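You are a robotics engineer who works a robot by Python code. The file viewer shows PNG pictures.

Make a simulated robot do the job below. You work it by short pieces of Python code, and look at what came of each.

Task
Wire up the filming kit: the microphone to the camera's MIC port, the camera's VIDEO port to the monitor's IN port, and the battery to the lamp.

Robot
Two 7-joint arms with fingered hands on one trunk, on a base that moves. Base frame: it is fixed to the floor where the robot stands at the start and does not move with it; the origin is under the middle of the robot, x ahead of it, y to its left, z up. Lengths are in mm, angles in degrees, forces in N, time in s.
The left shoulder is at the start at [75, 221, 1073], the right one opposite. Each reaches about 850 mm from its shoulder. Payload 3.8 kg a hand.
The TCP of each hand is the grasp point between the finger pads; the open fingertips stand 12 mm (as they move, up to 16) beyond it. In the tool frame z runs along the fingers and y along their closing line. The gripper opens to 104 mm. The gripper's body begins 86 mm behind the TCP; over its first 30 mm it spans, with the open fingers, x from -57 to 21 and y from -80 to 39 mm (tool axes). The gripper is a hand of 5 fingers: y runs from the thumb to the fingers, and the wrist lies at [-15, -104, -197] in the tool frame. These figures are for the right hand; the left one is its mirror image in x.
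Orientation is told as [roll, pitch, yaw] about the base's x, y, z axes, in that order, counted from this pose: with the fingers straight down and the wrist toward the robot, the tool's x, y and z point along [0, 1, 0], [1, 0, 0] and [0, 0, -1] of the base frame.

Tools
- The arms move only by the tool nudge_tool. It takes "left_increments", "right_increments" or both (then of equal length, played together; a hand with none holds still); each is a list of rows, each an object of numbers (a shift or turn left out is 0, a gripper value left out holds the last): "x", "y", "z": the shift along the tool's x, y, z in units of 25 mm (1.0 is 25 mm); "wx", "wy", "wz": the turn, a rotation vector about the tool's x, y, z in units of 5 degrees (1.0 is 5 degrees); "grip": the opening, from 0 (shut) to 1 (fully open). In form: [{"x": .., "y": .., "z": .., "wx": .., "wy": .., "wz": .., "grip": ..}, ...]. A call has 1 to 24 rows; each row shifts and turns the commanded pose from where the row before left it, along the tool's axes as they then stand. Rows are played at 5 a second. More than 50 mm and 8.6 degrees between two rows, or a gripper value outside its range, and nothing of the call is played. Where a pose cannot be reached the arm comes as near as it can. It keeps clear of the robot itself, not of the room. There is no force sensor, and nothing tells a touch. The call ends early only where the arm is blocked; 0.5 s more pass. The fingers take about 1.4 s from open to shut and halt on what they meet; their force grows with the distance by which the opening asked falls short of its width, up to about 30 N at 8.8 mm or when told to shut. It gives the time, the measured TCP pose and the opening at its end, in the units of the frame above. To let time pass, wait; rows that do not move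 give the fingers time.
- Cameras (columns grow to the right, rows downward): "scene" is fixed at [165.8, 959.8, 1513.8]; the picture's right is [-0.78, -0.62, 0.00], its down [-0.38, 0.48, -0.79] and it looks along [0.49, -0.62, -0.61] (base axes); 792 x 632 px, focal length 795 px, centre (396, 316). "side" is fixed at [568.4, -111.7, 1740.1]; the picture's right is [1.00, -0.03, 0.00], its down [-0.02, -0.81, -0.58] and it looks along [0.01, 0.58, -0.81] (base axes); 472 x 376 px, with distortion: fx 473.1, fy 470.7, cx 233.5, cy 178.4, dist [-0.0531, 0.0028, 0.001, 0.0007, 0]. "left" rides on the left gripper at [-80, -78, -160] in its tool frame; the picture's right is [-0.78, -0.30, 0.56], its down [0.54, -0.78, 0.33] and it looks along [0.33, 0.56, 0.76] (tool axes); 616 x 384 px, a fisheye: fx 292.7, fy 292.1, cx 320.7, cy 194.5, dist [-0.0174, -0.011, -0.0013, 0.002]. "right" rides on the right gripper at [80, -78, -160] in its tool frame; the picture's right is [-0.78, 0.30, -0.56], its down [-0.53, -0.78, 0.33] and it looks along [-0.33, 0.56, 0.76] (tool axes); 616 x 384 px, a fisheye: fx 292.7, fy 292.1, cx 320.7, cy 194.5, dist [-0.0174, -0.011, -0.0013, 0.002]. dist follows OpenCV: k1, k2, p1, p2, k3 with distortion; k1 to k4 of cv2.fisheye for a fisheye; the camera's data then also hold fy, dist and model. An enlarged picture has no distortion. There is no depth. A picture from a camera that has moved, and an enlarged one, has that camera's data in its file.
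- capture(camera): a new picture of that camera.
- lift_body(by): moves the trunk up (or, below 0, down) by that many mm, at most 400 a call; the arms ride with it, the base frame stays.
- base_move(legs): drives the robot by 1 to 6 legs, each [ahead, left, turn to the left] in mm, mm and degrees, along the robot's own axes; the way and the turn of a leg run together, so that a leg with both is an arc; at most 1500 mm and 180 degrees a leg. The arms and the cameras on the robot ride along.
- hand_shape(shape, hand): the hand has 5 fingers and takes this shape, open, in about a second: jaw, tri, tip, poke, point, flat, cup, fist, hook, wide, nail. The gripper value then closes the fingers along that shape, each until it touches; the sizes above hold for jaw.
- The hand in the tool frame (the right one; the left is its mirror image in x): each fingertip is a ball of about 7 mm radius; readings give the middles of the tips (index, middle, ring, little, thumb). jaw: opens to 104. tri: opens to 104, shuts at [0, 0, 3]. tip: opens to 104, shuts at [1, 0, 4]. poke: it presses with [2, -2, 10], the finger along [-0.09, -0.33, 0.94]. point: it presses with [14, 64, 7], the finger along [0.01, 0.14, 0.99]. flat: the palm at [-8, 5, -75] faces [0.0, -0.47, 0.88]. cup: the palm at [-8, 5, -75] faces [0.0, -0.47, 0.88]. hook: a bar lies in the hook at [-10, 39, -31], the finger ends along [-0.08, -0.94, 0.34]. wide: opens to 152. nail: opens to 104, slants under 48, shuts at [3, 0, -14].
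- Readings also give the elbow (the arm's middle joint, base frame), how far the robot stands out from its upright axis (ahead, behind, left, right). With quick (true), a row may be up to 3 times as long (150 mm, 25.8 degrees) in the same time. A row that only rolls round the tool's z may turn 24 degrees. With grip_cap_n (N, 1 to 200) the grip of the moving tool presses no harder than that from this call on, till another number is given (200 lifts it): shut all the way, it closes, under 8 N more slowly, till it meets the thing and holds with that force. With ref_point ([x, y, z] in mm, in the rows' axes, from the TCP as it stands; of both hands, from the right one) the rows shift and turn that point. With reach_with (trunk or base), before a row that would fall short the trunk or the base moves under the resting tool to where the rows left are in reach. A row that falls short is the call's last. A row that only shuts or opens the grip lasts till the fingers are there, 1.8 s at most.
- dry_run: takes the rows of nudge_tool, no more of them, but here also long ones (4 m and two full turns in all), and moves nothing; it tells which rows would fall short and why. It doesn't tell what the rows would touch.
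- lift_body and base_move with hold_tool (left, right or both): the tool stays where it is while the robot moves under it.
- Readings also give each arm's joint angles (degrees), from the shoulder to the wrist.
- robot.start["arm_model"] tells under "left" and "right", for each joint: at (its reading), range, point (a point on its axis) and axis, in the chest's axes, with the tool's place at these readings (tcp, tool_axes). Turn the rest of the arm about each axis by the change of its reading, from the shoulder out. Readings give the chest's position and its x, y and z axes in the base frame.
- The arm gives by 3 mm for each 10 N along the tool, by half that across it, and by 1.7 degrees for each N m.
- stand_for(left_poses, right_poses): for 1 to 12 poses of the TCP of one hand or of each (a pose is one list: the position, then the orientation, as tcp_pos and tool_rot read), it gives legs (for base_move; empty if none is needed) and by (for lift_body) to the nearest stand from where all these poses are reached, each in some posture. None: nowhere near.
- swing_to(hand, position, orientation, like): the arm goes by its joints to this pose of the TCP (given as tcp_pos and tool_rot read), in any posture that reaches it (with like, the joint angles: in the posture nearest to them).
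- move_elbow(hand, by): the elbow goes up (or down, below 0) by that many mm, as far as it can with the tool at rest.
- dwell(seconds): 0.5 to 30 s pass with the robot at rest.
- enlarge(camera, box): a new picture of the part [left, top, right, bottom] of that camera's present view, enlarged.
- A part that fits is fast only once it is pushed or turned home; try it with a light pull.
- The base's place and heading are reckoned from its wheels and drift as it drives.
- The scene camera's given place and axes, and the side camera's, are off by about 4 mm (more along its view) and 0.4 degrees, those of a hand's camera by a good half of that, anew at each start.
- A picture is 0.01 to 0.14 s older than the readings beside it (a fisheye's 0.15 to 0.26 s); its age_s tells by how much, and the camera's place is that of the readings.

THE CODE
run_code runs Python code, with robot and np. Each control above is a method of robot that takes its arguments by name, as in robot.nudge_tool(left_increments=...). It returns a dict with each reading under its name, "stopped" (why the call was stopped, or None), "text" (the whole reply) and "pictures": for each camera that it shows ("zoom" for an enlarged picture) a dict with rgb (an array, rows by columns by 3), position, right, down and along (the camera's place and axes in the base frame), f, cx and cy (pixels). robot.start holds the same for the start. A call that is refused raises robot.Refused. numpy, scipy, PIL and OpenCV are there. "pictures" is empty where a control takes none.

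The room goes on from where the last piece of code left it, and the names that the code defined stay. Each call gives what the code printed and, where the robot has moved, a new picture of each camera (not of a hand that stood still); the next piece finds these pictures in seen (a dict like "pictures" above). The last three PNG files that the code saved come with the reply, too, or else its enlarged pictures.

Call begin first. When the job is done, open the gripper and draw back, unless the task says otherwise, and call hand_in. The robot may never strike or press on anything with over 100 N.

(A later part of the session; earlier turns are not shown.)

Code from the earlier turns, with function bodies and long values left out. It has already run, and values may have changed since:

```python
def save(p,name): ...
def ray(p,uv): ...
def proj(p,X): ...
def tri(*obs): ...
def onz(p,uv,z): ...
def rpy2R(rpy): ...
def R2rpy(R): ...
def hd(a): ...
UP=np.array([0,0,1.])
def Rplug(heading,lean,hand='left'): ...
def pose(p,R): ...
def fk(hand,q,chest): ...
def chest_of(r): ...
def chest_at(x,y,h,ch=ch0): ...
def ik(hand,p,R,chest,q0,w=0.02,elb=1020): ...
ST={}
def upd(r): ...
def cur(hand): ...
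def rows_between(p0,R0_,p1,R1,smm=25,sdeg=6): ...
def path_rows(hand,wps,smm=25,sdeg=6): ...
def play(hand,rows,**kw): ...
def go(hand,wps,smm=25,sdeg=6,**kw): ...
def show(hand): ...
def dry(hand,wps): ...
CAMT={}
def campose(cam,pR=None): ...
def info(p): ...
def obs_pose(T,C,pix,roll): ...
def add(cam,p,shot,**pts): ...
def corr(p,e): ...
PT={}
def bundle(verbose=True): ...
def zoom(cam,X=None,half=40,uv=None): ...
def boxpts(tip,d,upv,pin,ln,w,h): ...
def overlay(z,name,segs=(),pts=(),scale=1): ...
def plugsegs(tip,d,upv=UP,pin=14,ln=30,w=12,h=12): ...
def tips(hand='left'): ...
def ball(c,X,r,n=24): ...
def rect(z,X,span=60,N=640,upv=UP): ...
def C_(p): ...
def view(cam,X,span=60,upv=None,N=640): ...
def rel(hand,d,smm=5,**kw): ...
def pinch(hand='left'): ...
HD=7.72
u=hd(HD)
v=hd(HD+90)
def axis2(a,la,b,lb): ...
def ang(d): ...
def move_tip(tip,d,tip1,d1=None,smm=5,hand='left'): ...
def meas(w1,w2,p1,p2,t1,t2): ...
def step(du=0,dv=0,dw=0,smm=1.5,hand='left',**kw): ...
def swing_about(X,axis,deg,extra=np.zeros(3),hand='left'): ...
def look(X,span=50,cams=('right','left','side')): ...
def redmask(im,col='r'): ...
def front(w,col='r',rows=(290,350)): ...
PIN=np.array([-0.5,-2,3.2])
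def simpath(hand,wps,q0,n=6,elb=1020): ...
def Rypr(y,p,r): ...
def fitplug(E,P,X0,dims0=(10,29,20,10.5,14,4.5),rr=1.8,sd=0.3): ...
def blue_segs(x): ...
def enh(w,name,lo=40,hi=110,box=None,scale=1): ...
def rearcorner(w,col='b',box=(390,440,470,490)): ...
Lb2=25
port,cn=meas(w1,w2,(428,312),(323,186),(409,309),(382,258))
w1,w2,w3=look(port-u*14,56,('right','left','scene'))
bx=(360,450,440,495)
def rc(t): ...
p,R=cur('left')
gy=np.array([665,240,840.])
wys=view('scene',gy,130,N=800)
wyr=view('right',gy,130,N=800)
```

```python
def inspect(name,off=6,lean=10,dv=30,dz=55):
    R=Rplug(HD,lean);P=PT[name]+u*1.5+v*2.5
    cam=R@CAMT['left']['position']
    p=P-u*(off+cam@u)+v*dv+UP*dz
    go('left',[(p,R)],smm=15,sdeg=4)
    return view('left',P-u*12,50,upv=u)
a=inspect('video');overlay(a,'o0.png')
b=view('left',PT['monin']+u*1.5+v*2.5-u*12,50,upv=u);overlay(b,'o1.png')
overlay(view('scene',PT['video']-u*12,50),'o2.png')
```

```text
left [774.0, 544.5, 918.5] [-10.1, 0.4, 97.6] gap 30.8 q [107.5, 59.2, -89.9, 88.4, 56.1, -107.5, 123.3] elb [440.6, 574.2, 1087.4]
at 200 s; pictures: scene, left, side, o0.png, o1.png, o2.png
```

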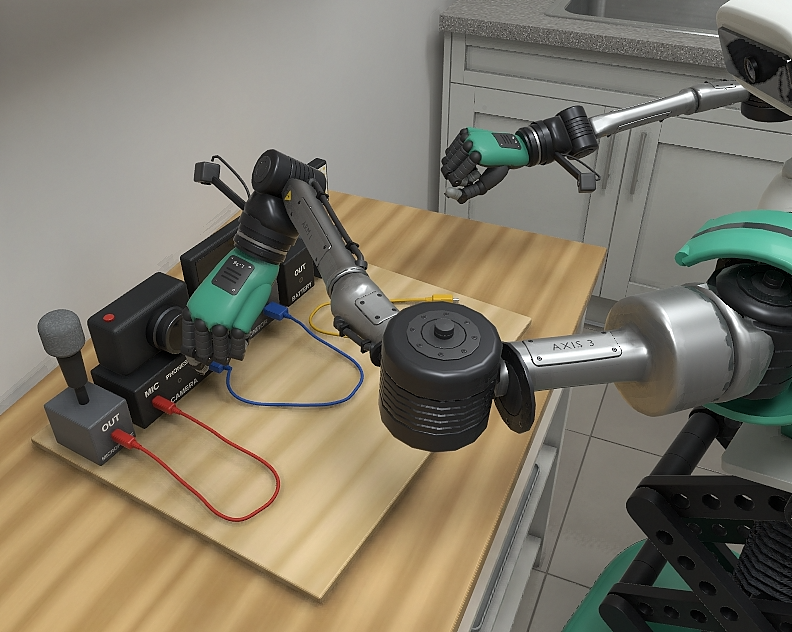

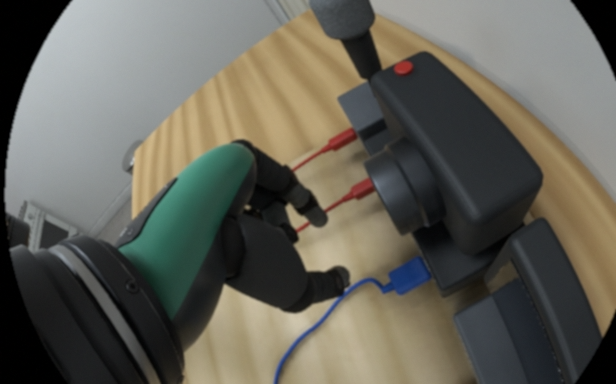

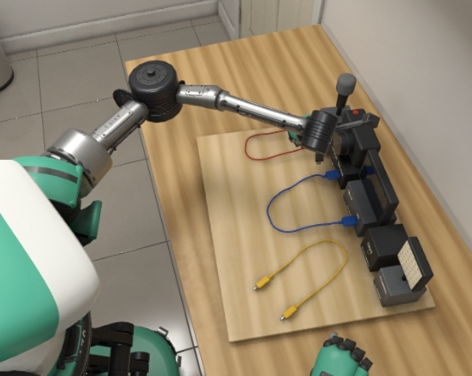

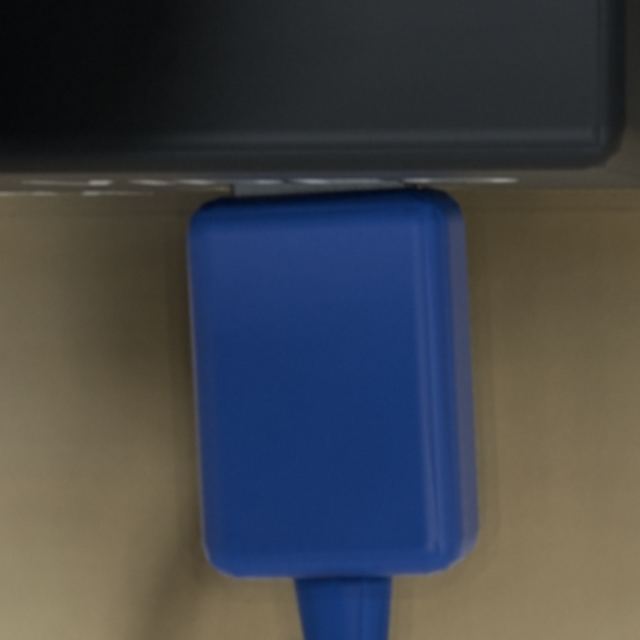

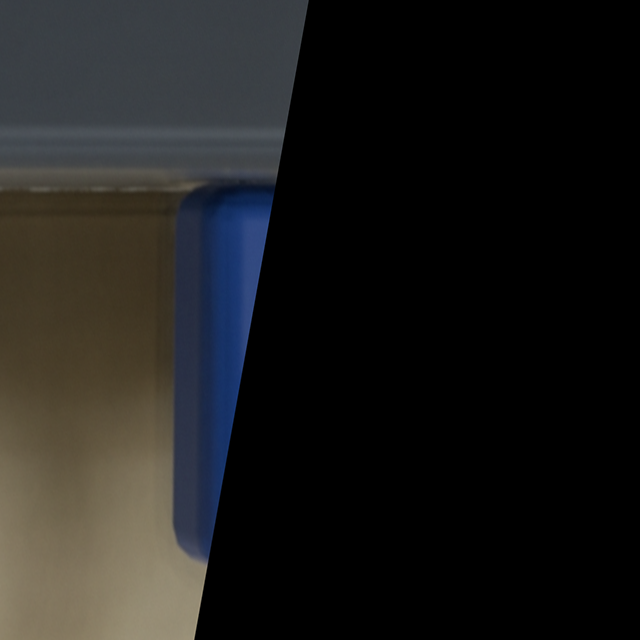

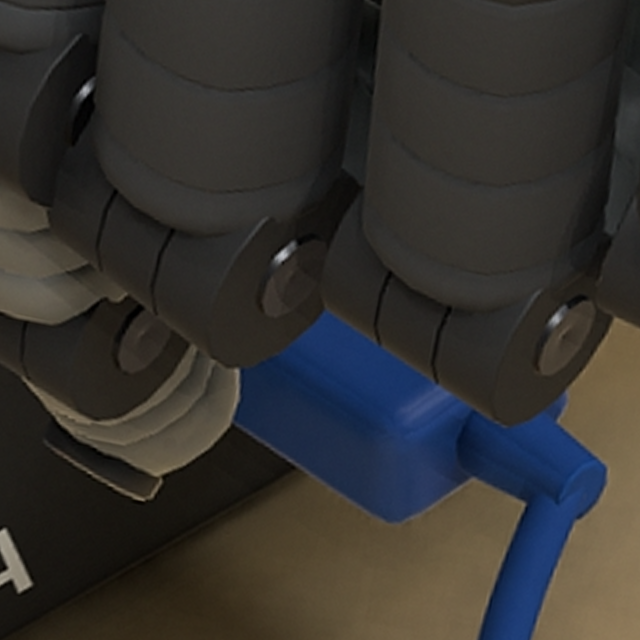

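```python
Rv=Rplug(HD+2.5,25);pv=np.array([814.0,517.0,867.5])
go('left',[(pv+UP*35-u*14,Rv)],smm=10,sdeg=3)
go('left',[(pv+UP*14-u*3,Rv)],smm=6);go('left',[(pv,Rv)],smm=4)
w1,w2=look(port-u*14,60,('right','left'))
```

```text
left [802.5, 514.8, 902.7] [-24.9, -0.1, 100.3] gap 30.8 q [103.2, 58.1, -89.8, 94.7, 47.8, -102.3, 140.4] elb [448.1, 566.8, 1073.9]
left [811.6, 518.1, 881.2] [-24.8, 0.0, 100.3] gap 30.8 q [103.5, 56.9, -93.1, 92.2, 48.0, -99.1, 141.6] elb [449.7, 562.6, 1071.3]
left [813.2, 517.2, 868.3] [-25.3, -0.4, 100.3] gap 30.8 q [102.1, 56.5, -93.4, 91.8, 46.8, -97.9, 142.8] elb [451.4, 559.5, 1063.6]
at 204 s; pictures: scene, left, side, o0.png, o1.png
```

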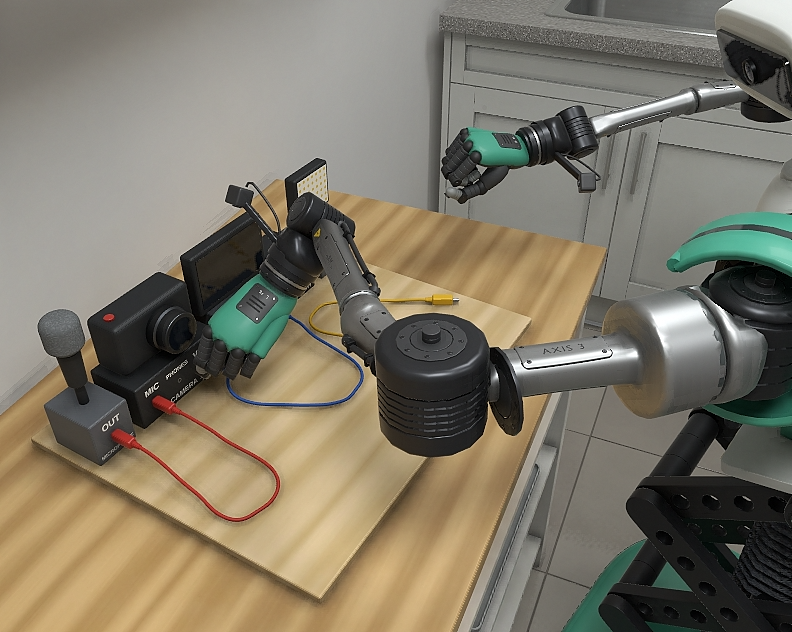

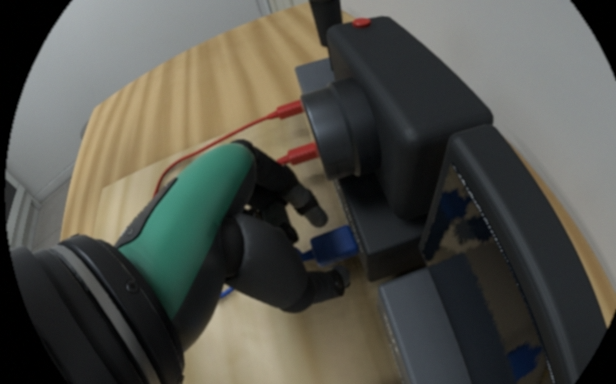

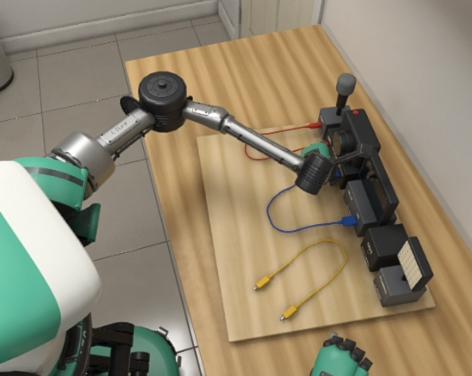

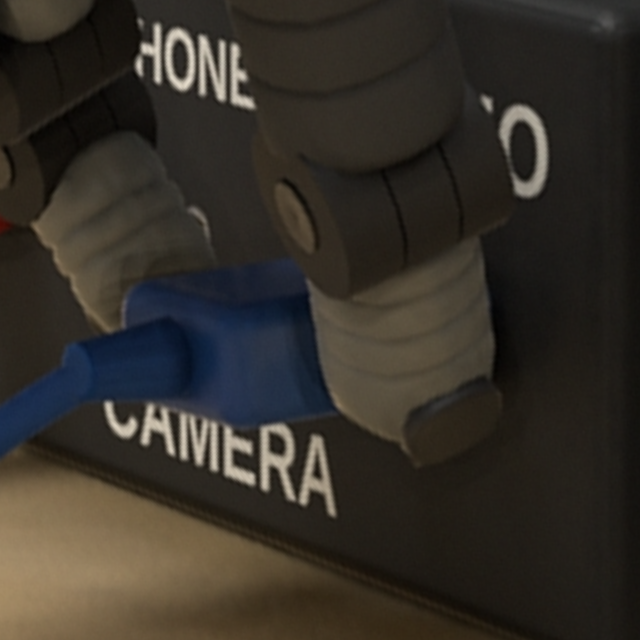

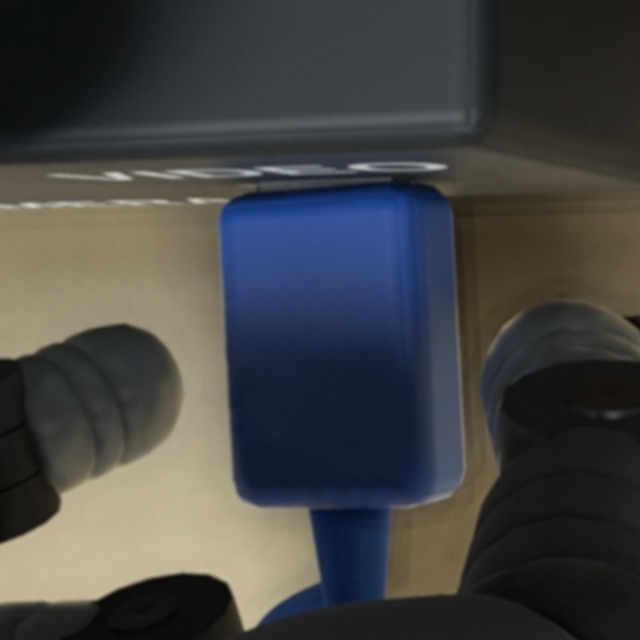

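```python
step(1,1.5,0)
upd(robot.nudge_tool(left_increments=[{'grip':0.0},{},{}],grip_cap_n=12))
upd(robot.nudge_tool(left_increments=[{'grip':0.0},{},{}],grip_cap_n=22));show('left')
step(7,0,-0.4,smm=1)
w1,w2,w3=look(port-u*14,56,('right','left','scene'));print(ST['left_fingertips'],rearcorner(w3,box=bx))
```

```text
left [814.4, 517.3, 867.9] [-25.3, -0.3, 100.2] gap 30.8 q [102.0, 56.5, -93.3, 91.5, 46.8, -97.7, 142.6] elb [451.4, 559.5, 1063.6]
left [814.4, 517.4, 868.1] [-25.3, -0.2, 100.4] gap 14.4 q [102.0, 56.5, -93.3, 91.5, 46.8, -97.7, 142.6] elb [451.4, 559.5, 1063.6]
left [814.7, 519.3, 867.8] [-25.0, -0.3, 100.6] gap 13.9 q [101.9, 55.7, -93.2, 90.2, 46.9, -97.7, 142.0] elb [456.1, 557.6, 1066.5]
[[-0.3, 13.5, 3.7], [9.2, -2.0, -58.1], [24.9, -5.0, -64.8], [37.2, -5.5, -70.2], [2.7, -15.3, 3.1]] (np.float64(378.9), np.int64(485))
at 209 s; pictures: scene, left, side, o0.png, o1.png, o2.png
```

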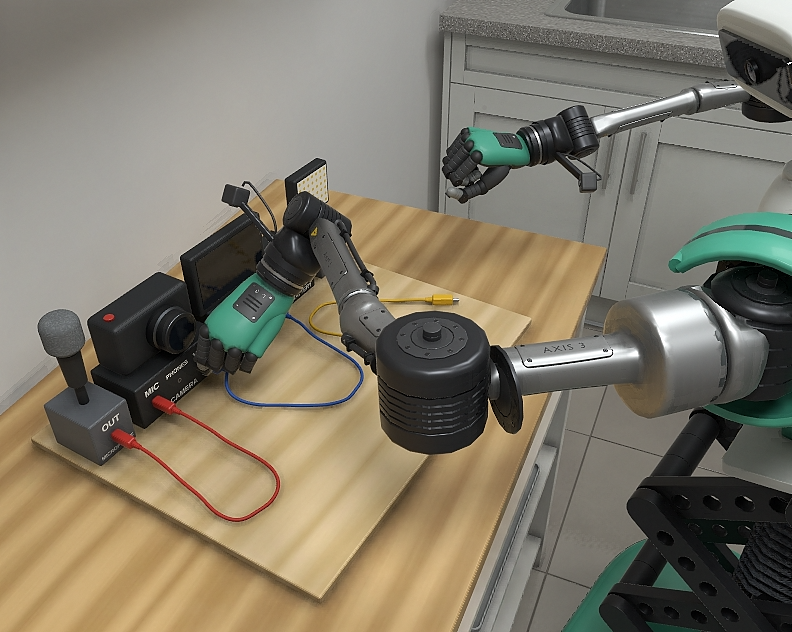

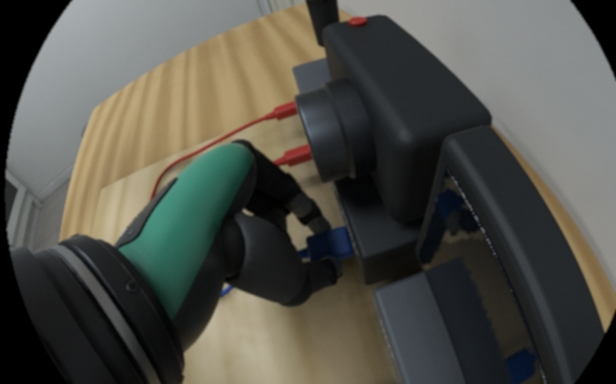

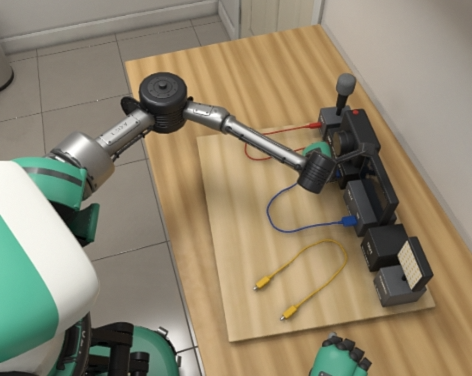

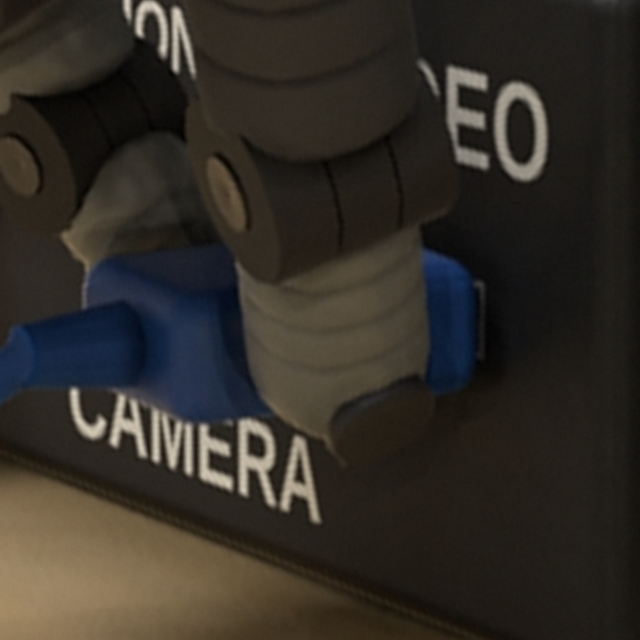

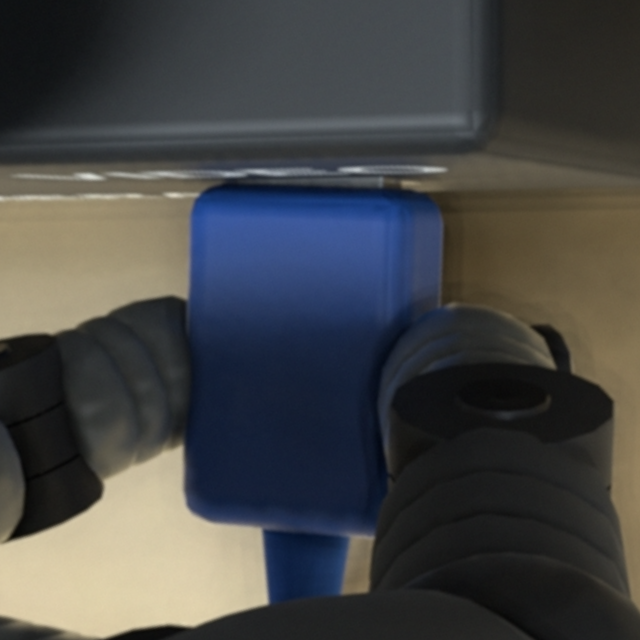

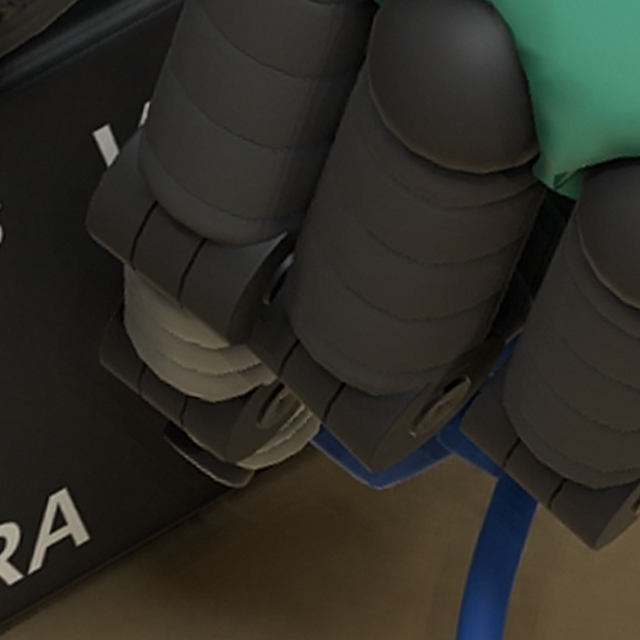

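```python
swing_about(port,UP,2.0,extra=-v*0.2)
step(3,0,0,smm=1)
w1,w2,w3=look(port-u*14,56,('right','left','scene'));print(ST['left_fingertips'],rearcorner(w3,box=bx))
```

```text
left [815.6, 517.2, 868.3] [-25.1, -0.3, 102.2] gap 13.5 q [101.7, 54.6, -93.0, 89.1, 47.0, -98.9, 143.5] elb [460.8, 554.9, 1064.7]
left [817.2, 517.9, 868.2] [-25.1, -0.3, 102.2] gap 13.5 q [101.6, 54.4, -92.9, 88.6, 47.1, -98.8, 143.2] elb [461.4, 555.4, 1062.2]
[[0.3, 14.8, 3.7], [9.2, -2.0, -58.1], [24.9, -5.0, -64.8], [37.2, -5.5, -70.2], [1.0, -14.2, 2.3]] (np.float64(391.7), np.int64(477))
at 211 s; pictures: scene, side, o0.png, o1.png, o2.png
```

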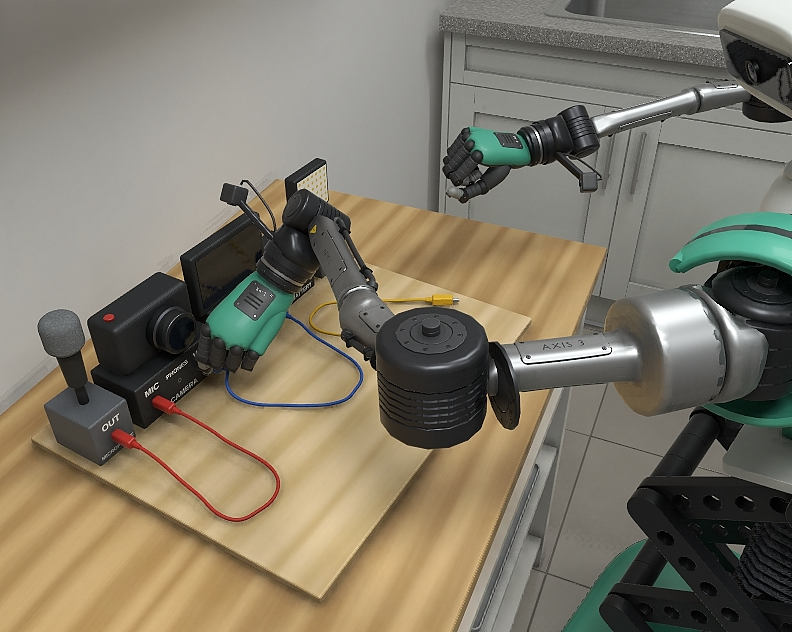

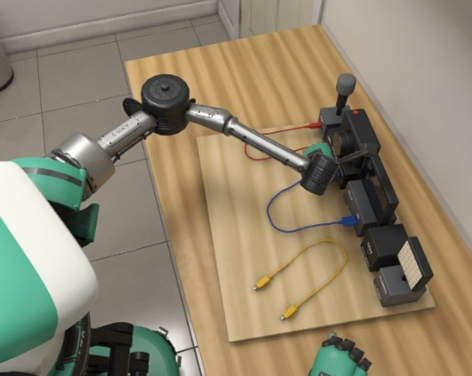

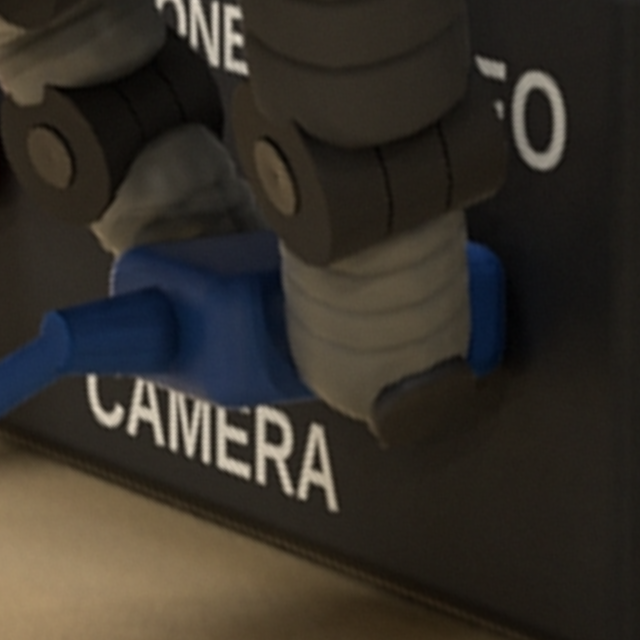

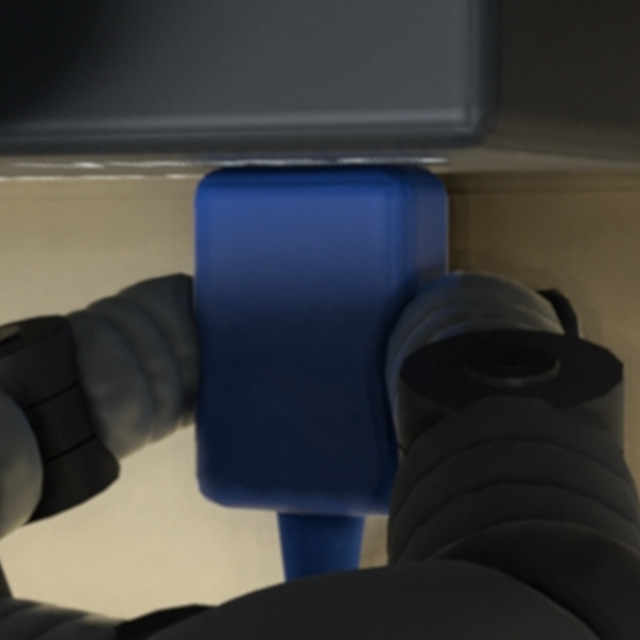

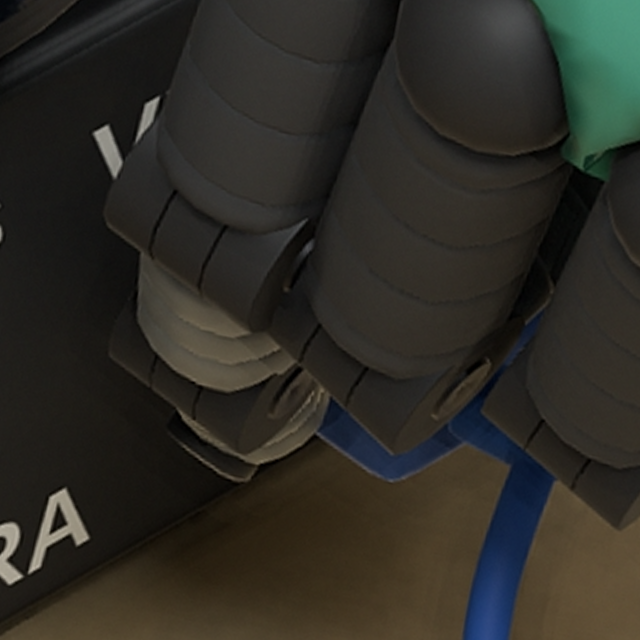

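```python
step(-5.5,0,0.3,smm=2);rc('eased')
upd(robot.nudge_tool(left_increments=[{'grip':0.30},{}]));show('left')
step(-10,0,24,smm=6);rc('released')
step(-15,0,20,smm=10)
a=inspect('video');overlay(a,'o0.png')
b=inspect('monin',lean=14,dv=45);overlay(b,'o1.png')
```

```text
left [816.4, 516.4, 868.5] [-25.2, -0.4, 102.1] gap 12.9 q [101.6, 55.0, -92.8, 89.8, 46.9, -99.0, 143.4] elb [458.9, 552.9, 1062.4]
eased (np.float64(394.0), np.int64(476))
left [818.7, 516.9, 868.0] [-25.4, -0.2, 102.0] gap 32.4 q [101.6, 54.8, -92.7, 89.4, 46.8, -98.7, 143.5] elb [458.9, 552.9, 1062.4]
left [808.2, 516.6, 893.3] [-25.4, -0.2, 102.0] gap 32.4 q [103.3, 56.6, -91.1, 92.5, 47.5, -101.8, 142.3] elb [451.8, 562.8, 1070.8]
released (np.float64(393.2), np.int64(476))
left [794.4, 514.2, 911.6] [-25.5, -0.2, 101.9] gap 32.4 q [106.6, 58.8, -91.9, 96.7, 49.4, -104.4, 142.6] elb [442.8, 569.3, 1080.8]
left [774.5, 547.9, 920.8] [-9.7, 0.3, 98.1] gap 32.4 q [108.7, 59.2, -90.5, 88.0, 56.7, -108.2, 123.2] elb [440.6, 570.3, 1087.7]
left [800.0, 433.9, 915.2] [-13.7, -0.4, 97.9] gap 32.4 q [104.9, 45.1, -88.0, 87.5, 55.8, -113.0, 136.5] elb [492.0, 520.2, 1085.1]
at 220 s; pictures: scene, left, side, o0.png, o1.png
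```

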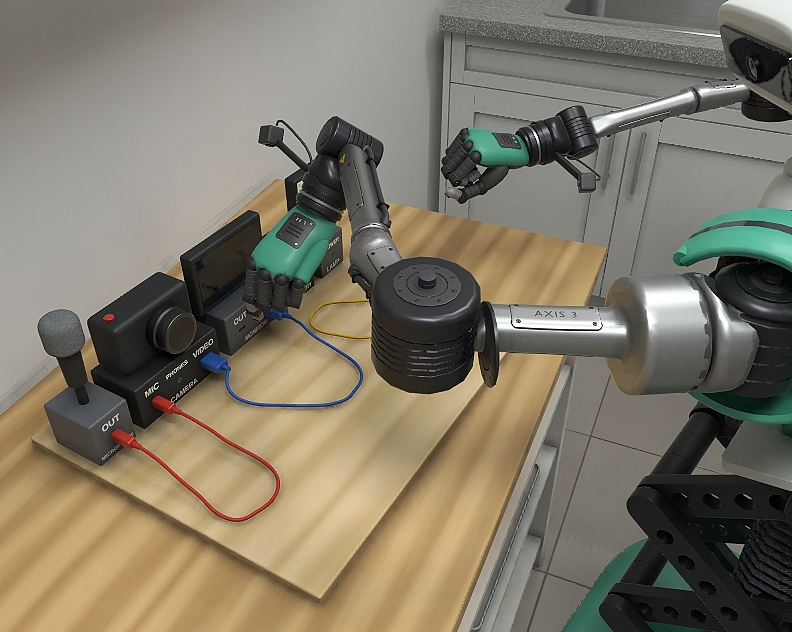

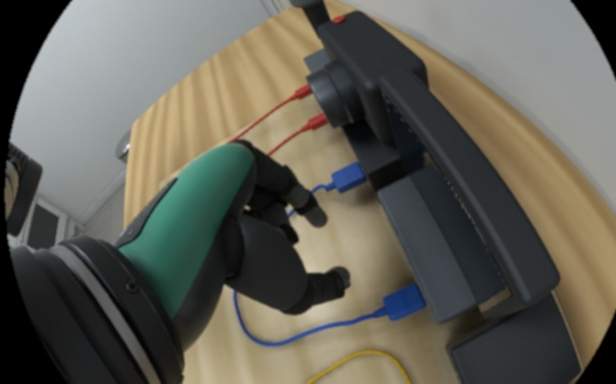

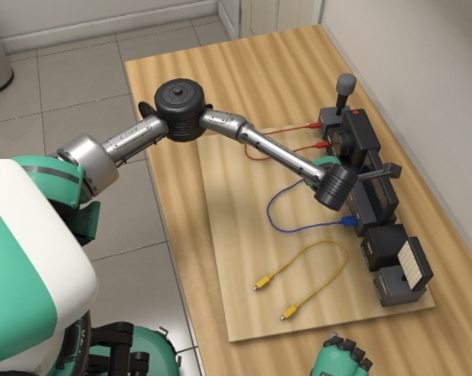

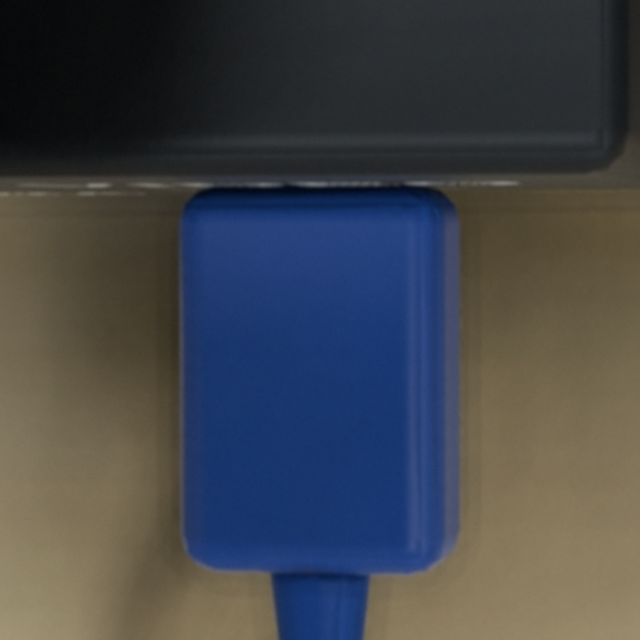

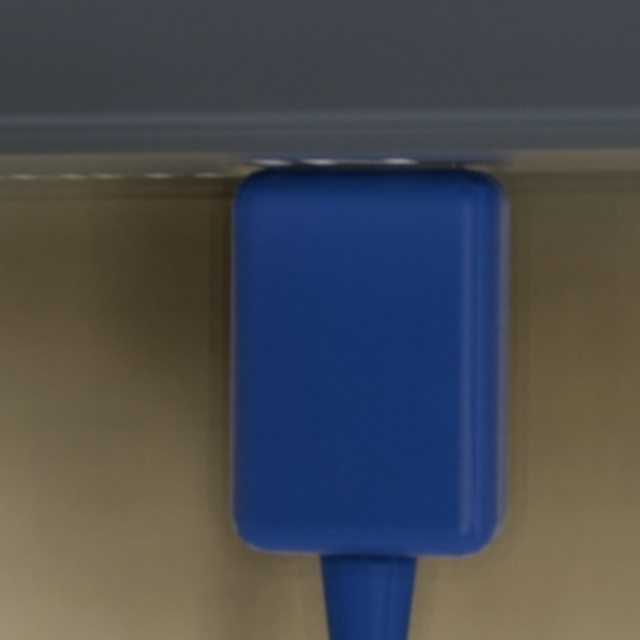

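```python
go('left',[([740,430,960],Rplug(-25,22)),([680,420,1000],Rplug(-90,25))],smm=20,sdeg=5)
r=upd(robot.base_move(legs=[[36,-150,0]]));print(r['text'])
q1=zoom('left',(PT['bat']+PT['lamp'])/2,60);q2=zoom('right',(PT['bat']+PT['lamp'])/2,45);q3=zoom('left',PT['monout'],50)
for z in(q1,q2,q3): print({k:proj(C_(z),PT[k]).round(0) for k in('bat','lamp','monout','phones')})
```

```text
left [680.9, 421.8, 1001.3] [-25.2, -0.7, 0.0] gap 32.8 q [108.2, 93.5, -77.4, 117.7, 101.2, -61.4, 33.2] elb [278.2, 629.3, 1080.1]
clock: 226.2
left_tcp_pos: [715.9, 270.2, 1001.0]
left_tool_rot: [-25.2, -0.7, 0.0]
left_finger_gap: 32.8
left_shape: tip
left_fingertips: [[-0.3, 22.8, 4.3], [7.9, -3.7, -48.1], [24.8, -7.0, -56.2], [36.0, -7.4, -62.4], [0.2, -24.4, 2.7]]
left_joint angles: [108.2, 93.5, -77.3, 117.7, 101.1, -61.4, 33.3]
left_elbow: [313.2, 476.1, 1080.1]
right_tcp_pos: [803.7, -46.4, 940.8]
right_tool_rot: [-20.6, -42.6, 72.8]
right_finger_gap: 95.9
right_shape: fist
right_fingertips: [[6.0, -5.8, -58.2], [-10.0, -7.1, -57.5], [-24.7, -11.0, -63.7], [-37.5, -9.4, -66.0], [20.3, 18.3, -19.5]]
right_joint angles: [98.1, 55.8, -94.6, 112.7, -137.7, 1.6, -153.5]
right_elbow: [488.8, -485.1, 1054.4]
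trunk travel left (down, up): [-159.0, 298.0]
robot x, y, heading: [225.6, -38.4, 0.1]
stands out: [605.0, 389.0, 578.0, 513.0]
chest position: [264.2, -38.1, 1081.3]
chest axes: [[0.9732, -0.001, -0.2298], [0.0008, 1.0, -0.0009], [0.2298, 0.0007, 0.9732]]
{'bat': array([169., 368.]), 'lamp': array([438., 235.]), 'monout': array([-299.,  599.]), 'phones': array([-749.,  822.])}
{'bat': array([306., 249.]), 'lamp': array([393., 417.]), 'monout': array([191.,  29.]), 'phones': array([ 109., -130.])}
{'bat': array([765.,  68.]), 'lamp': array([1013.,  -55.]), 'monout': array([334., 282.]), 'phones': array([-82., 488.])}
at 226 s; pictures: scene, right, left, side, 422_zoom.png, 423_zoom.png, 424_zoom.png
```

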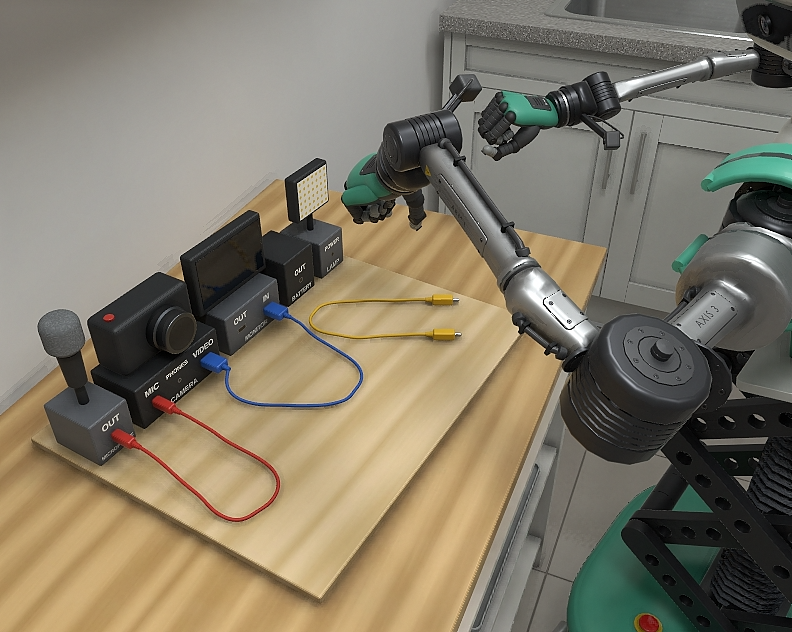

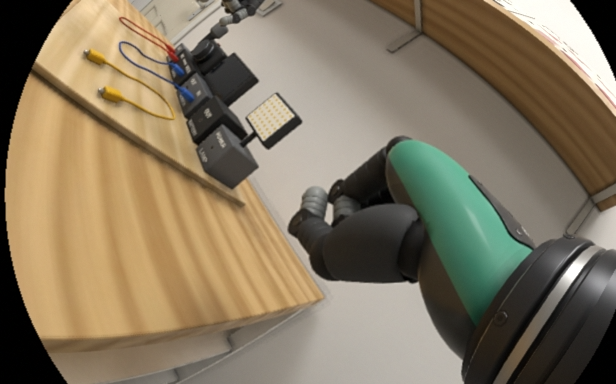

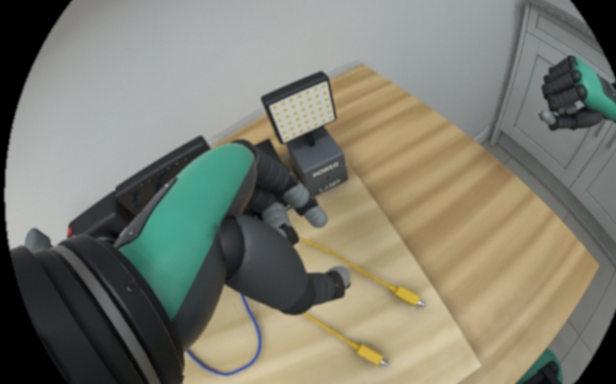

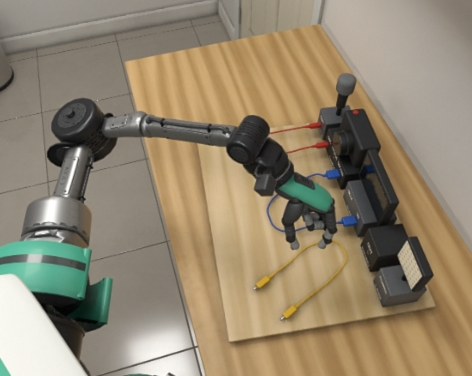

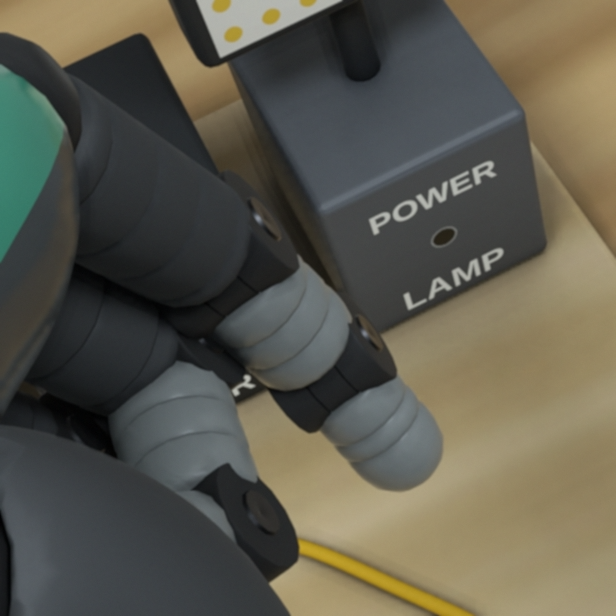

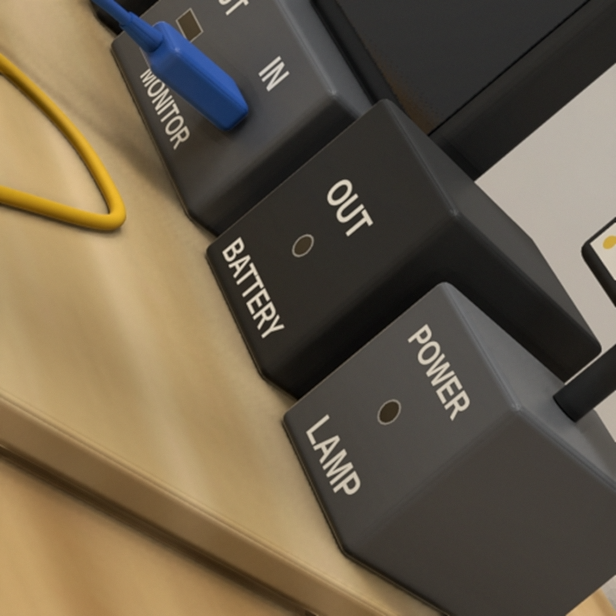

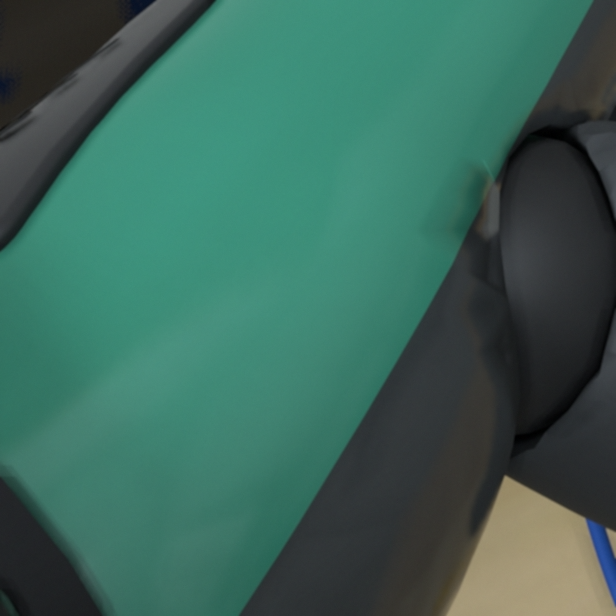

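```python
print(tri((C_(q1),(444,237)),(C_(q2),(389,412))),PT['lamp'])
gy=np.array([665,240,840.])
wys=view('scene',gy,130,N=800);overlay(wys,'o0.png')
wyl=view('left',gy,130,N=800,upv=hd(-141));overlay(wyl,'o1.png')
```

```text
(array([869.26, 238.52, 864.96]), array([0.18, 0.18])) [871.53 239.63 864.2 ]
at 226 s; pictures: o0.png, o1.png
```

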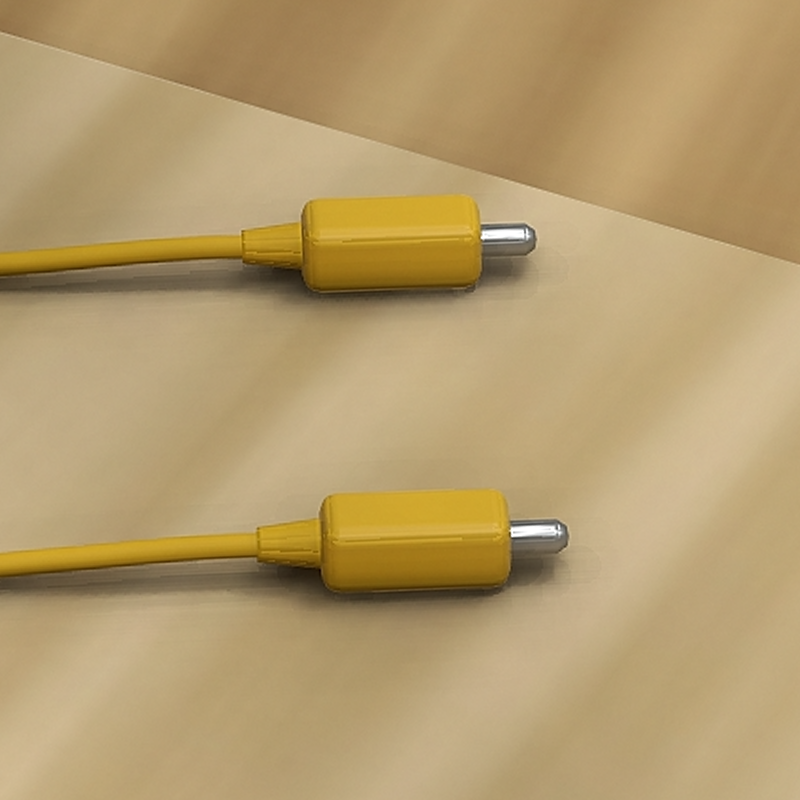

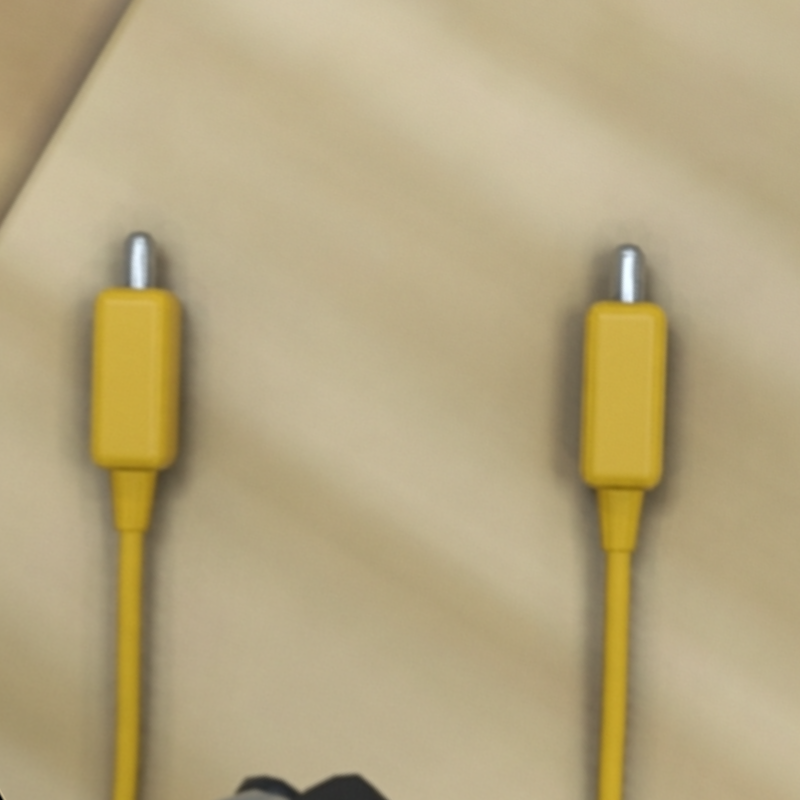

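```python
ty=onz(wyl,(141,232),840.5);ry=onz(wyl,(131,530),840.5);d=ty-ry;hy=ang(d/np.linalg.norm(d))[0];print(ty,hy,np.linalg.norm(d),onz(wys,(537,239),840.5))
Ly=25;Ry=Rplug(hy,Ly);gy1=ty-hd(hy)*(9.5+18);gy1[2]=843;py=gy1-Ry@PIN
wps=[(py+[0,0,90],Ry),(py+[0,0,12],Ry)]
upd(robot.nudge_tool(left_increments=[{'grip':0.24}]))
go('left',wps[:1],smm=15,sdeg=5);go('left',wps[1:],smm=10)
w1=view('right',gy1,80);w2=view('left',gy1,80)
for i,w in enumerate((w1,w2)):
    overlay(w,f'o{i}.png',ball(w,tips()[0],7)+ball(w,tips()[4],7)+plugsegs(ty,hd(hy),pin=9.5,w=13,h=13),[gy1])
```

```text
[670.54 189.49 840.5 ] -143.15 49.08066044944001 [670.88 190.9  840.5 ]
left [695.6, 204.9, 934.3] [-24.7, 0.0, -53.1] gap 24.1 q [99.0, 76.0, -79.3, 101.2, 127.4, -73.2, -23.1] elb [398.6, 460.5, 1069.9]
left [693.4, 206.4, 858.2] [-25.4, 0.2, -53.1] gap 24.1 q [93.0, 76.1, -85.1, 100.8, 127.0, -65.1, -30.6] elb [401.9, 458.8, 1058.2]
at 232 s; pictures: scene, left, side, o0.png, o1.png
```

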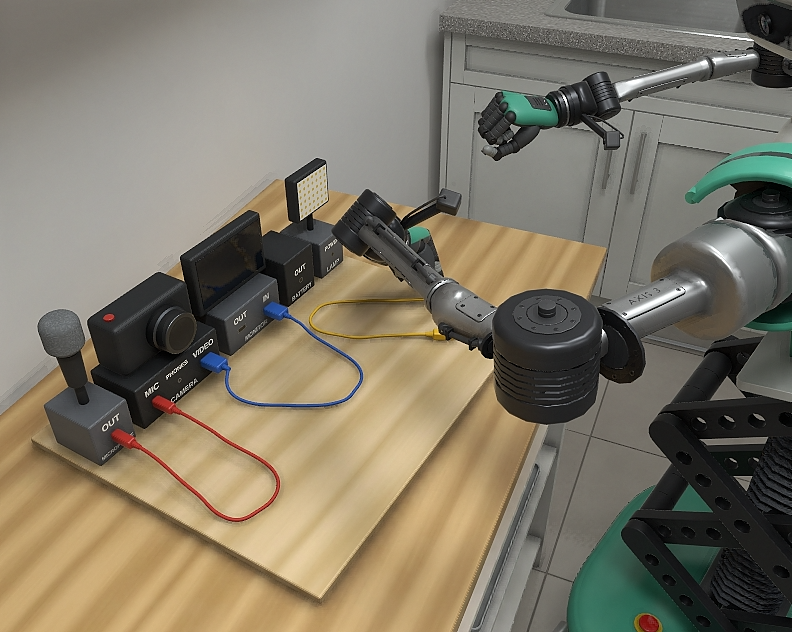

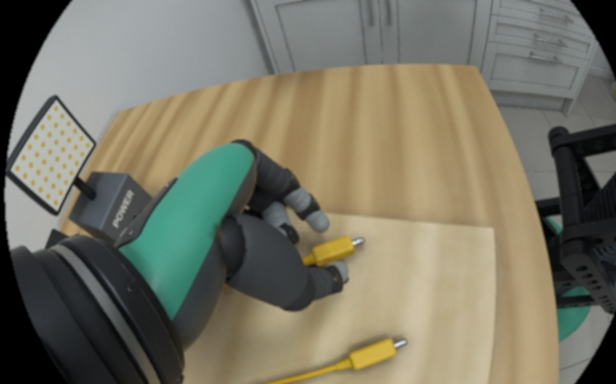

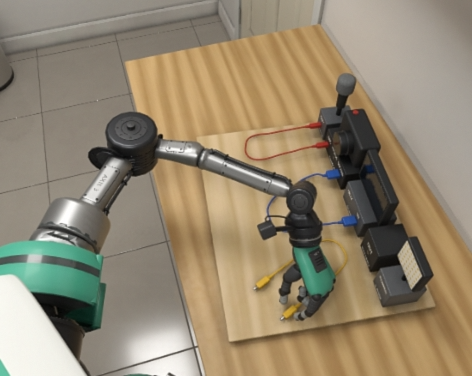

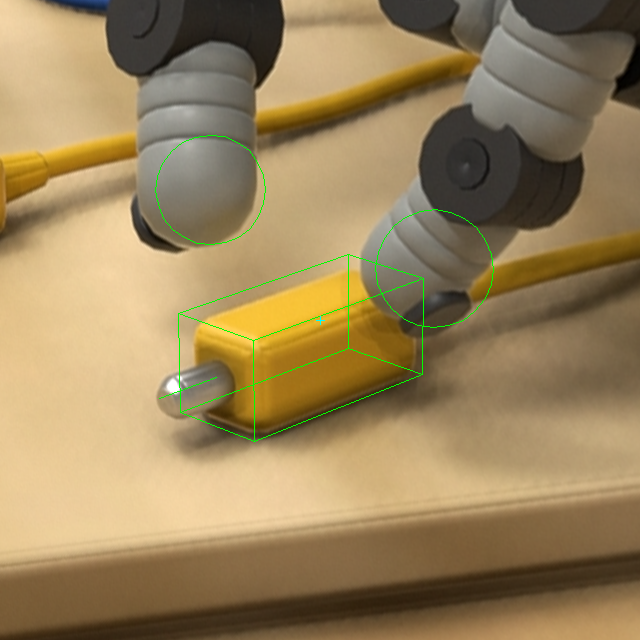

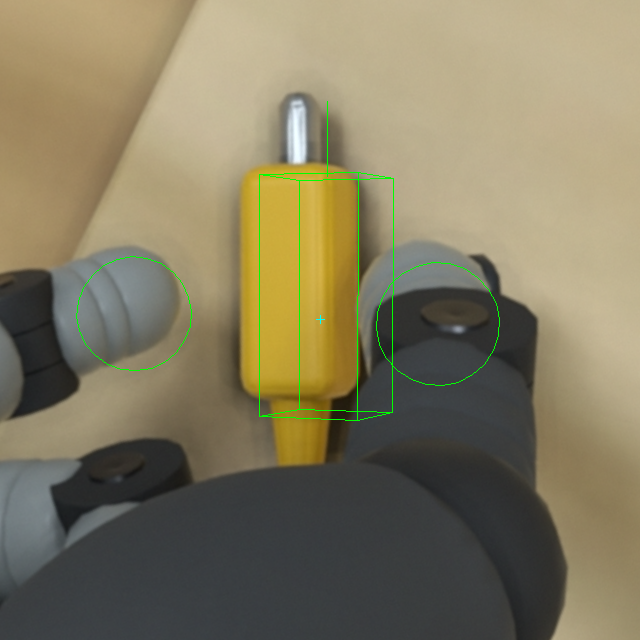

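```python
p,R=cur('left');pb=np.array([p[0],p[1],py[2]])+Ry[:,1]*3.3
go('left',[(pb+[0,0,5],Ry)],smm=3);rel('left',[0,0,-5.5],smm=2)
overlay(view('left',gy1,70),'o0.png')
upd(robot.nudge_tool(left_increments=[{'grip':0.0},{},{}],grip_cap_n=12));show('left')
upd(robot.nudge_tool(left_increments=[{'grip':0.0},{},{}],grip_cap_n=22));show('left');print(ST['left_fingertips'])
rel('left',[0,0,25],smm=5)
w1=view('right',pinch(),70);w2=view('left',pinch(),70);overlay(w1,'o1.png');overlay(w2,'o2.png')
```

```text
left [696.8, 202.8, 851.4] [-24.8, 0.1, -53.1] gap 24.1 q [92.4, 75.4, -85.3, 100.5, 126.3, -64.0, -30.9] elb [403.6, 454.2, 1056.1]
left [696.3, 202.6, 846.8] [-24.9, 0.2, -53.1] gap 24.1 q [91.9, 75.3, -85.4, 100.5, 126.2, -63.5, -31.2] elb [402.5, 457.1, 1054.0]
left [696.1, 202.4, 846.7] [-24.8, 0.2, -53.1] gap 8.9 q [91.9, 75.4, -85.4, 100.6, 126.1, -63.5, -31.1] elb [402.5, 457.1, 1054.0]
left [696.1, 202.5, 846.5] [-24.8, 0.2, -53.1] gap 9.2 q [91.9, 75.4, -85.4, 100.6, 126.1, -63.4, -31.1] elb [402.5, 457.1, 1054.0]
[[-0.7, 11.2, 3.7], [8.6, -1.9, -58.3], [24.8, -4.5, -64.6], [37.2, -6.3, -69.3], [-0.8, -11.2, 2.7]]
left [697.1, 203.1, 871.7] [-24.8, 0.1, -53.1] gap 9.2 q [93.6, 75.8, -83.5, 101.1, 126.2, -66.0, -28.7] elb [400.9, 459.7, 1057.6]
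at 238 s; pictures: scene, left, side, o0.png, o1.png, o2.png
```

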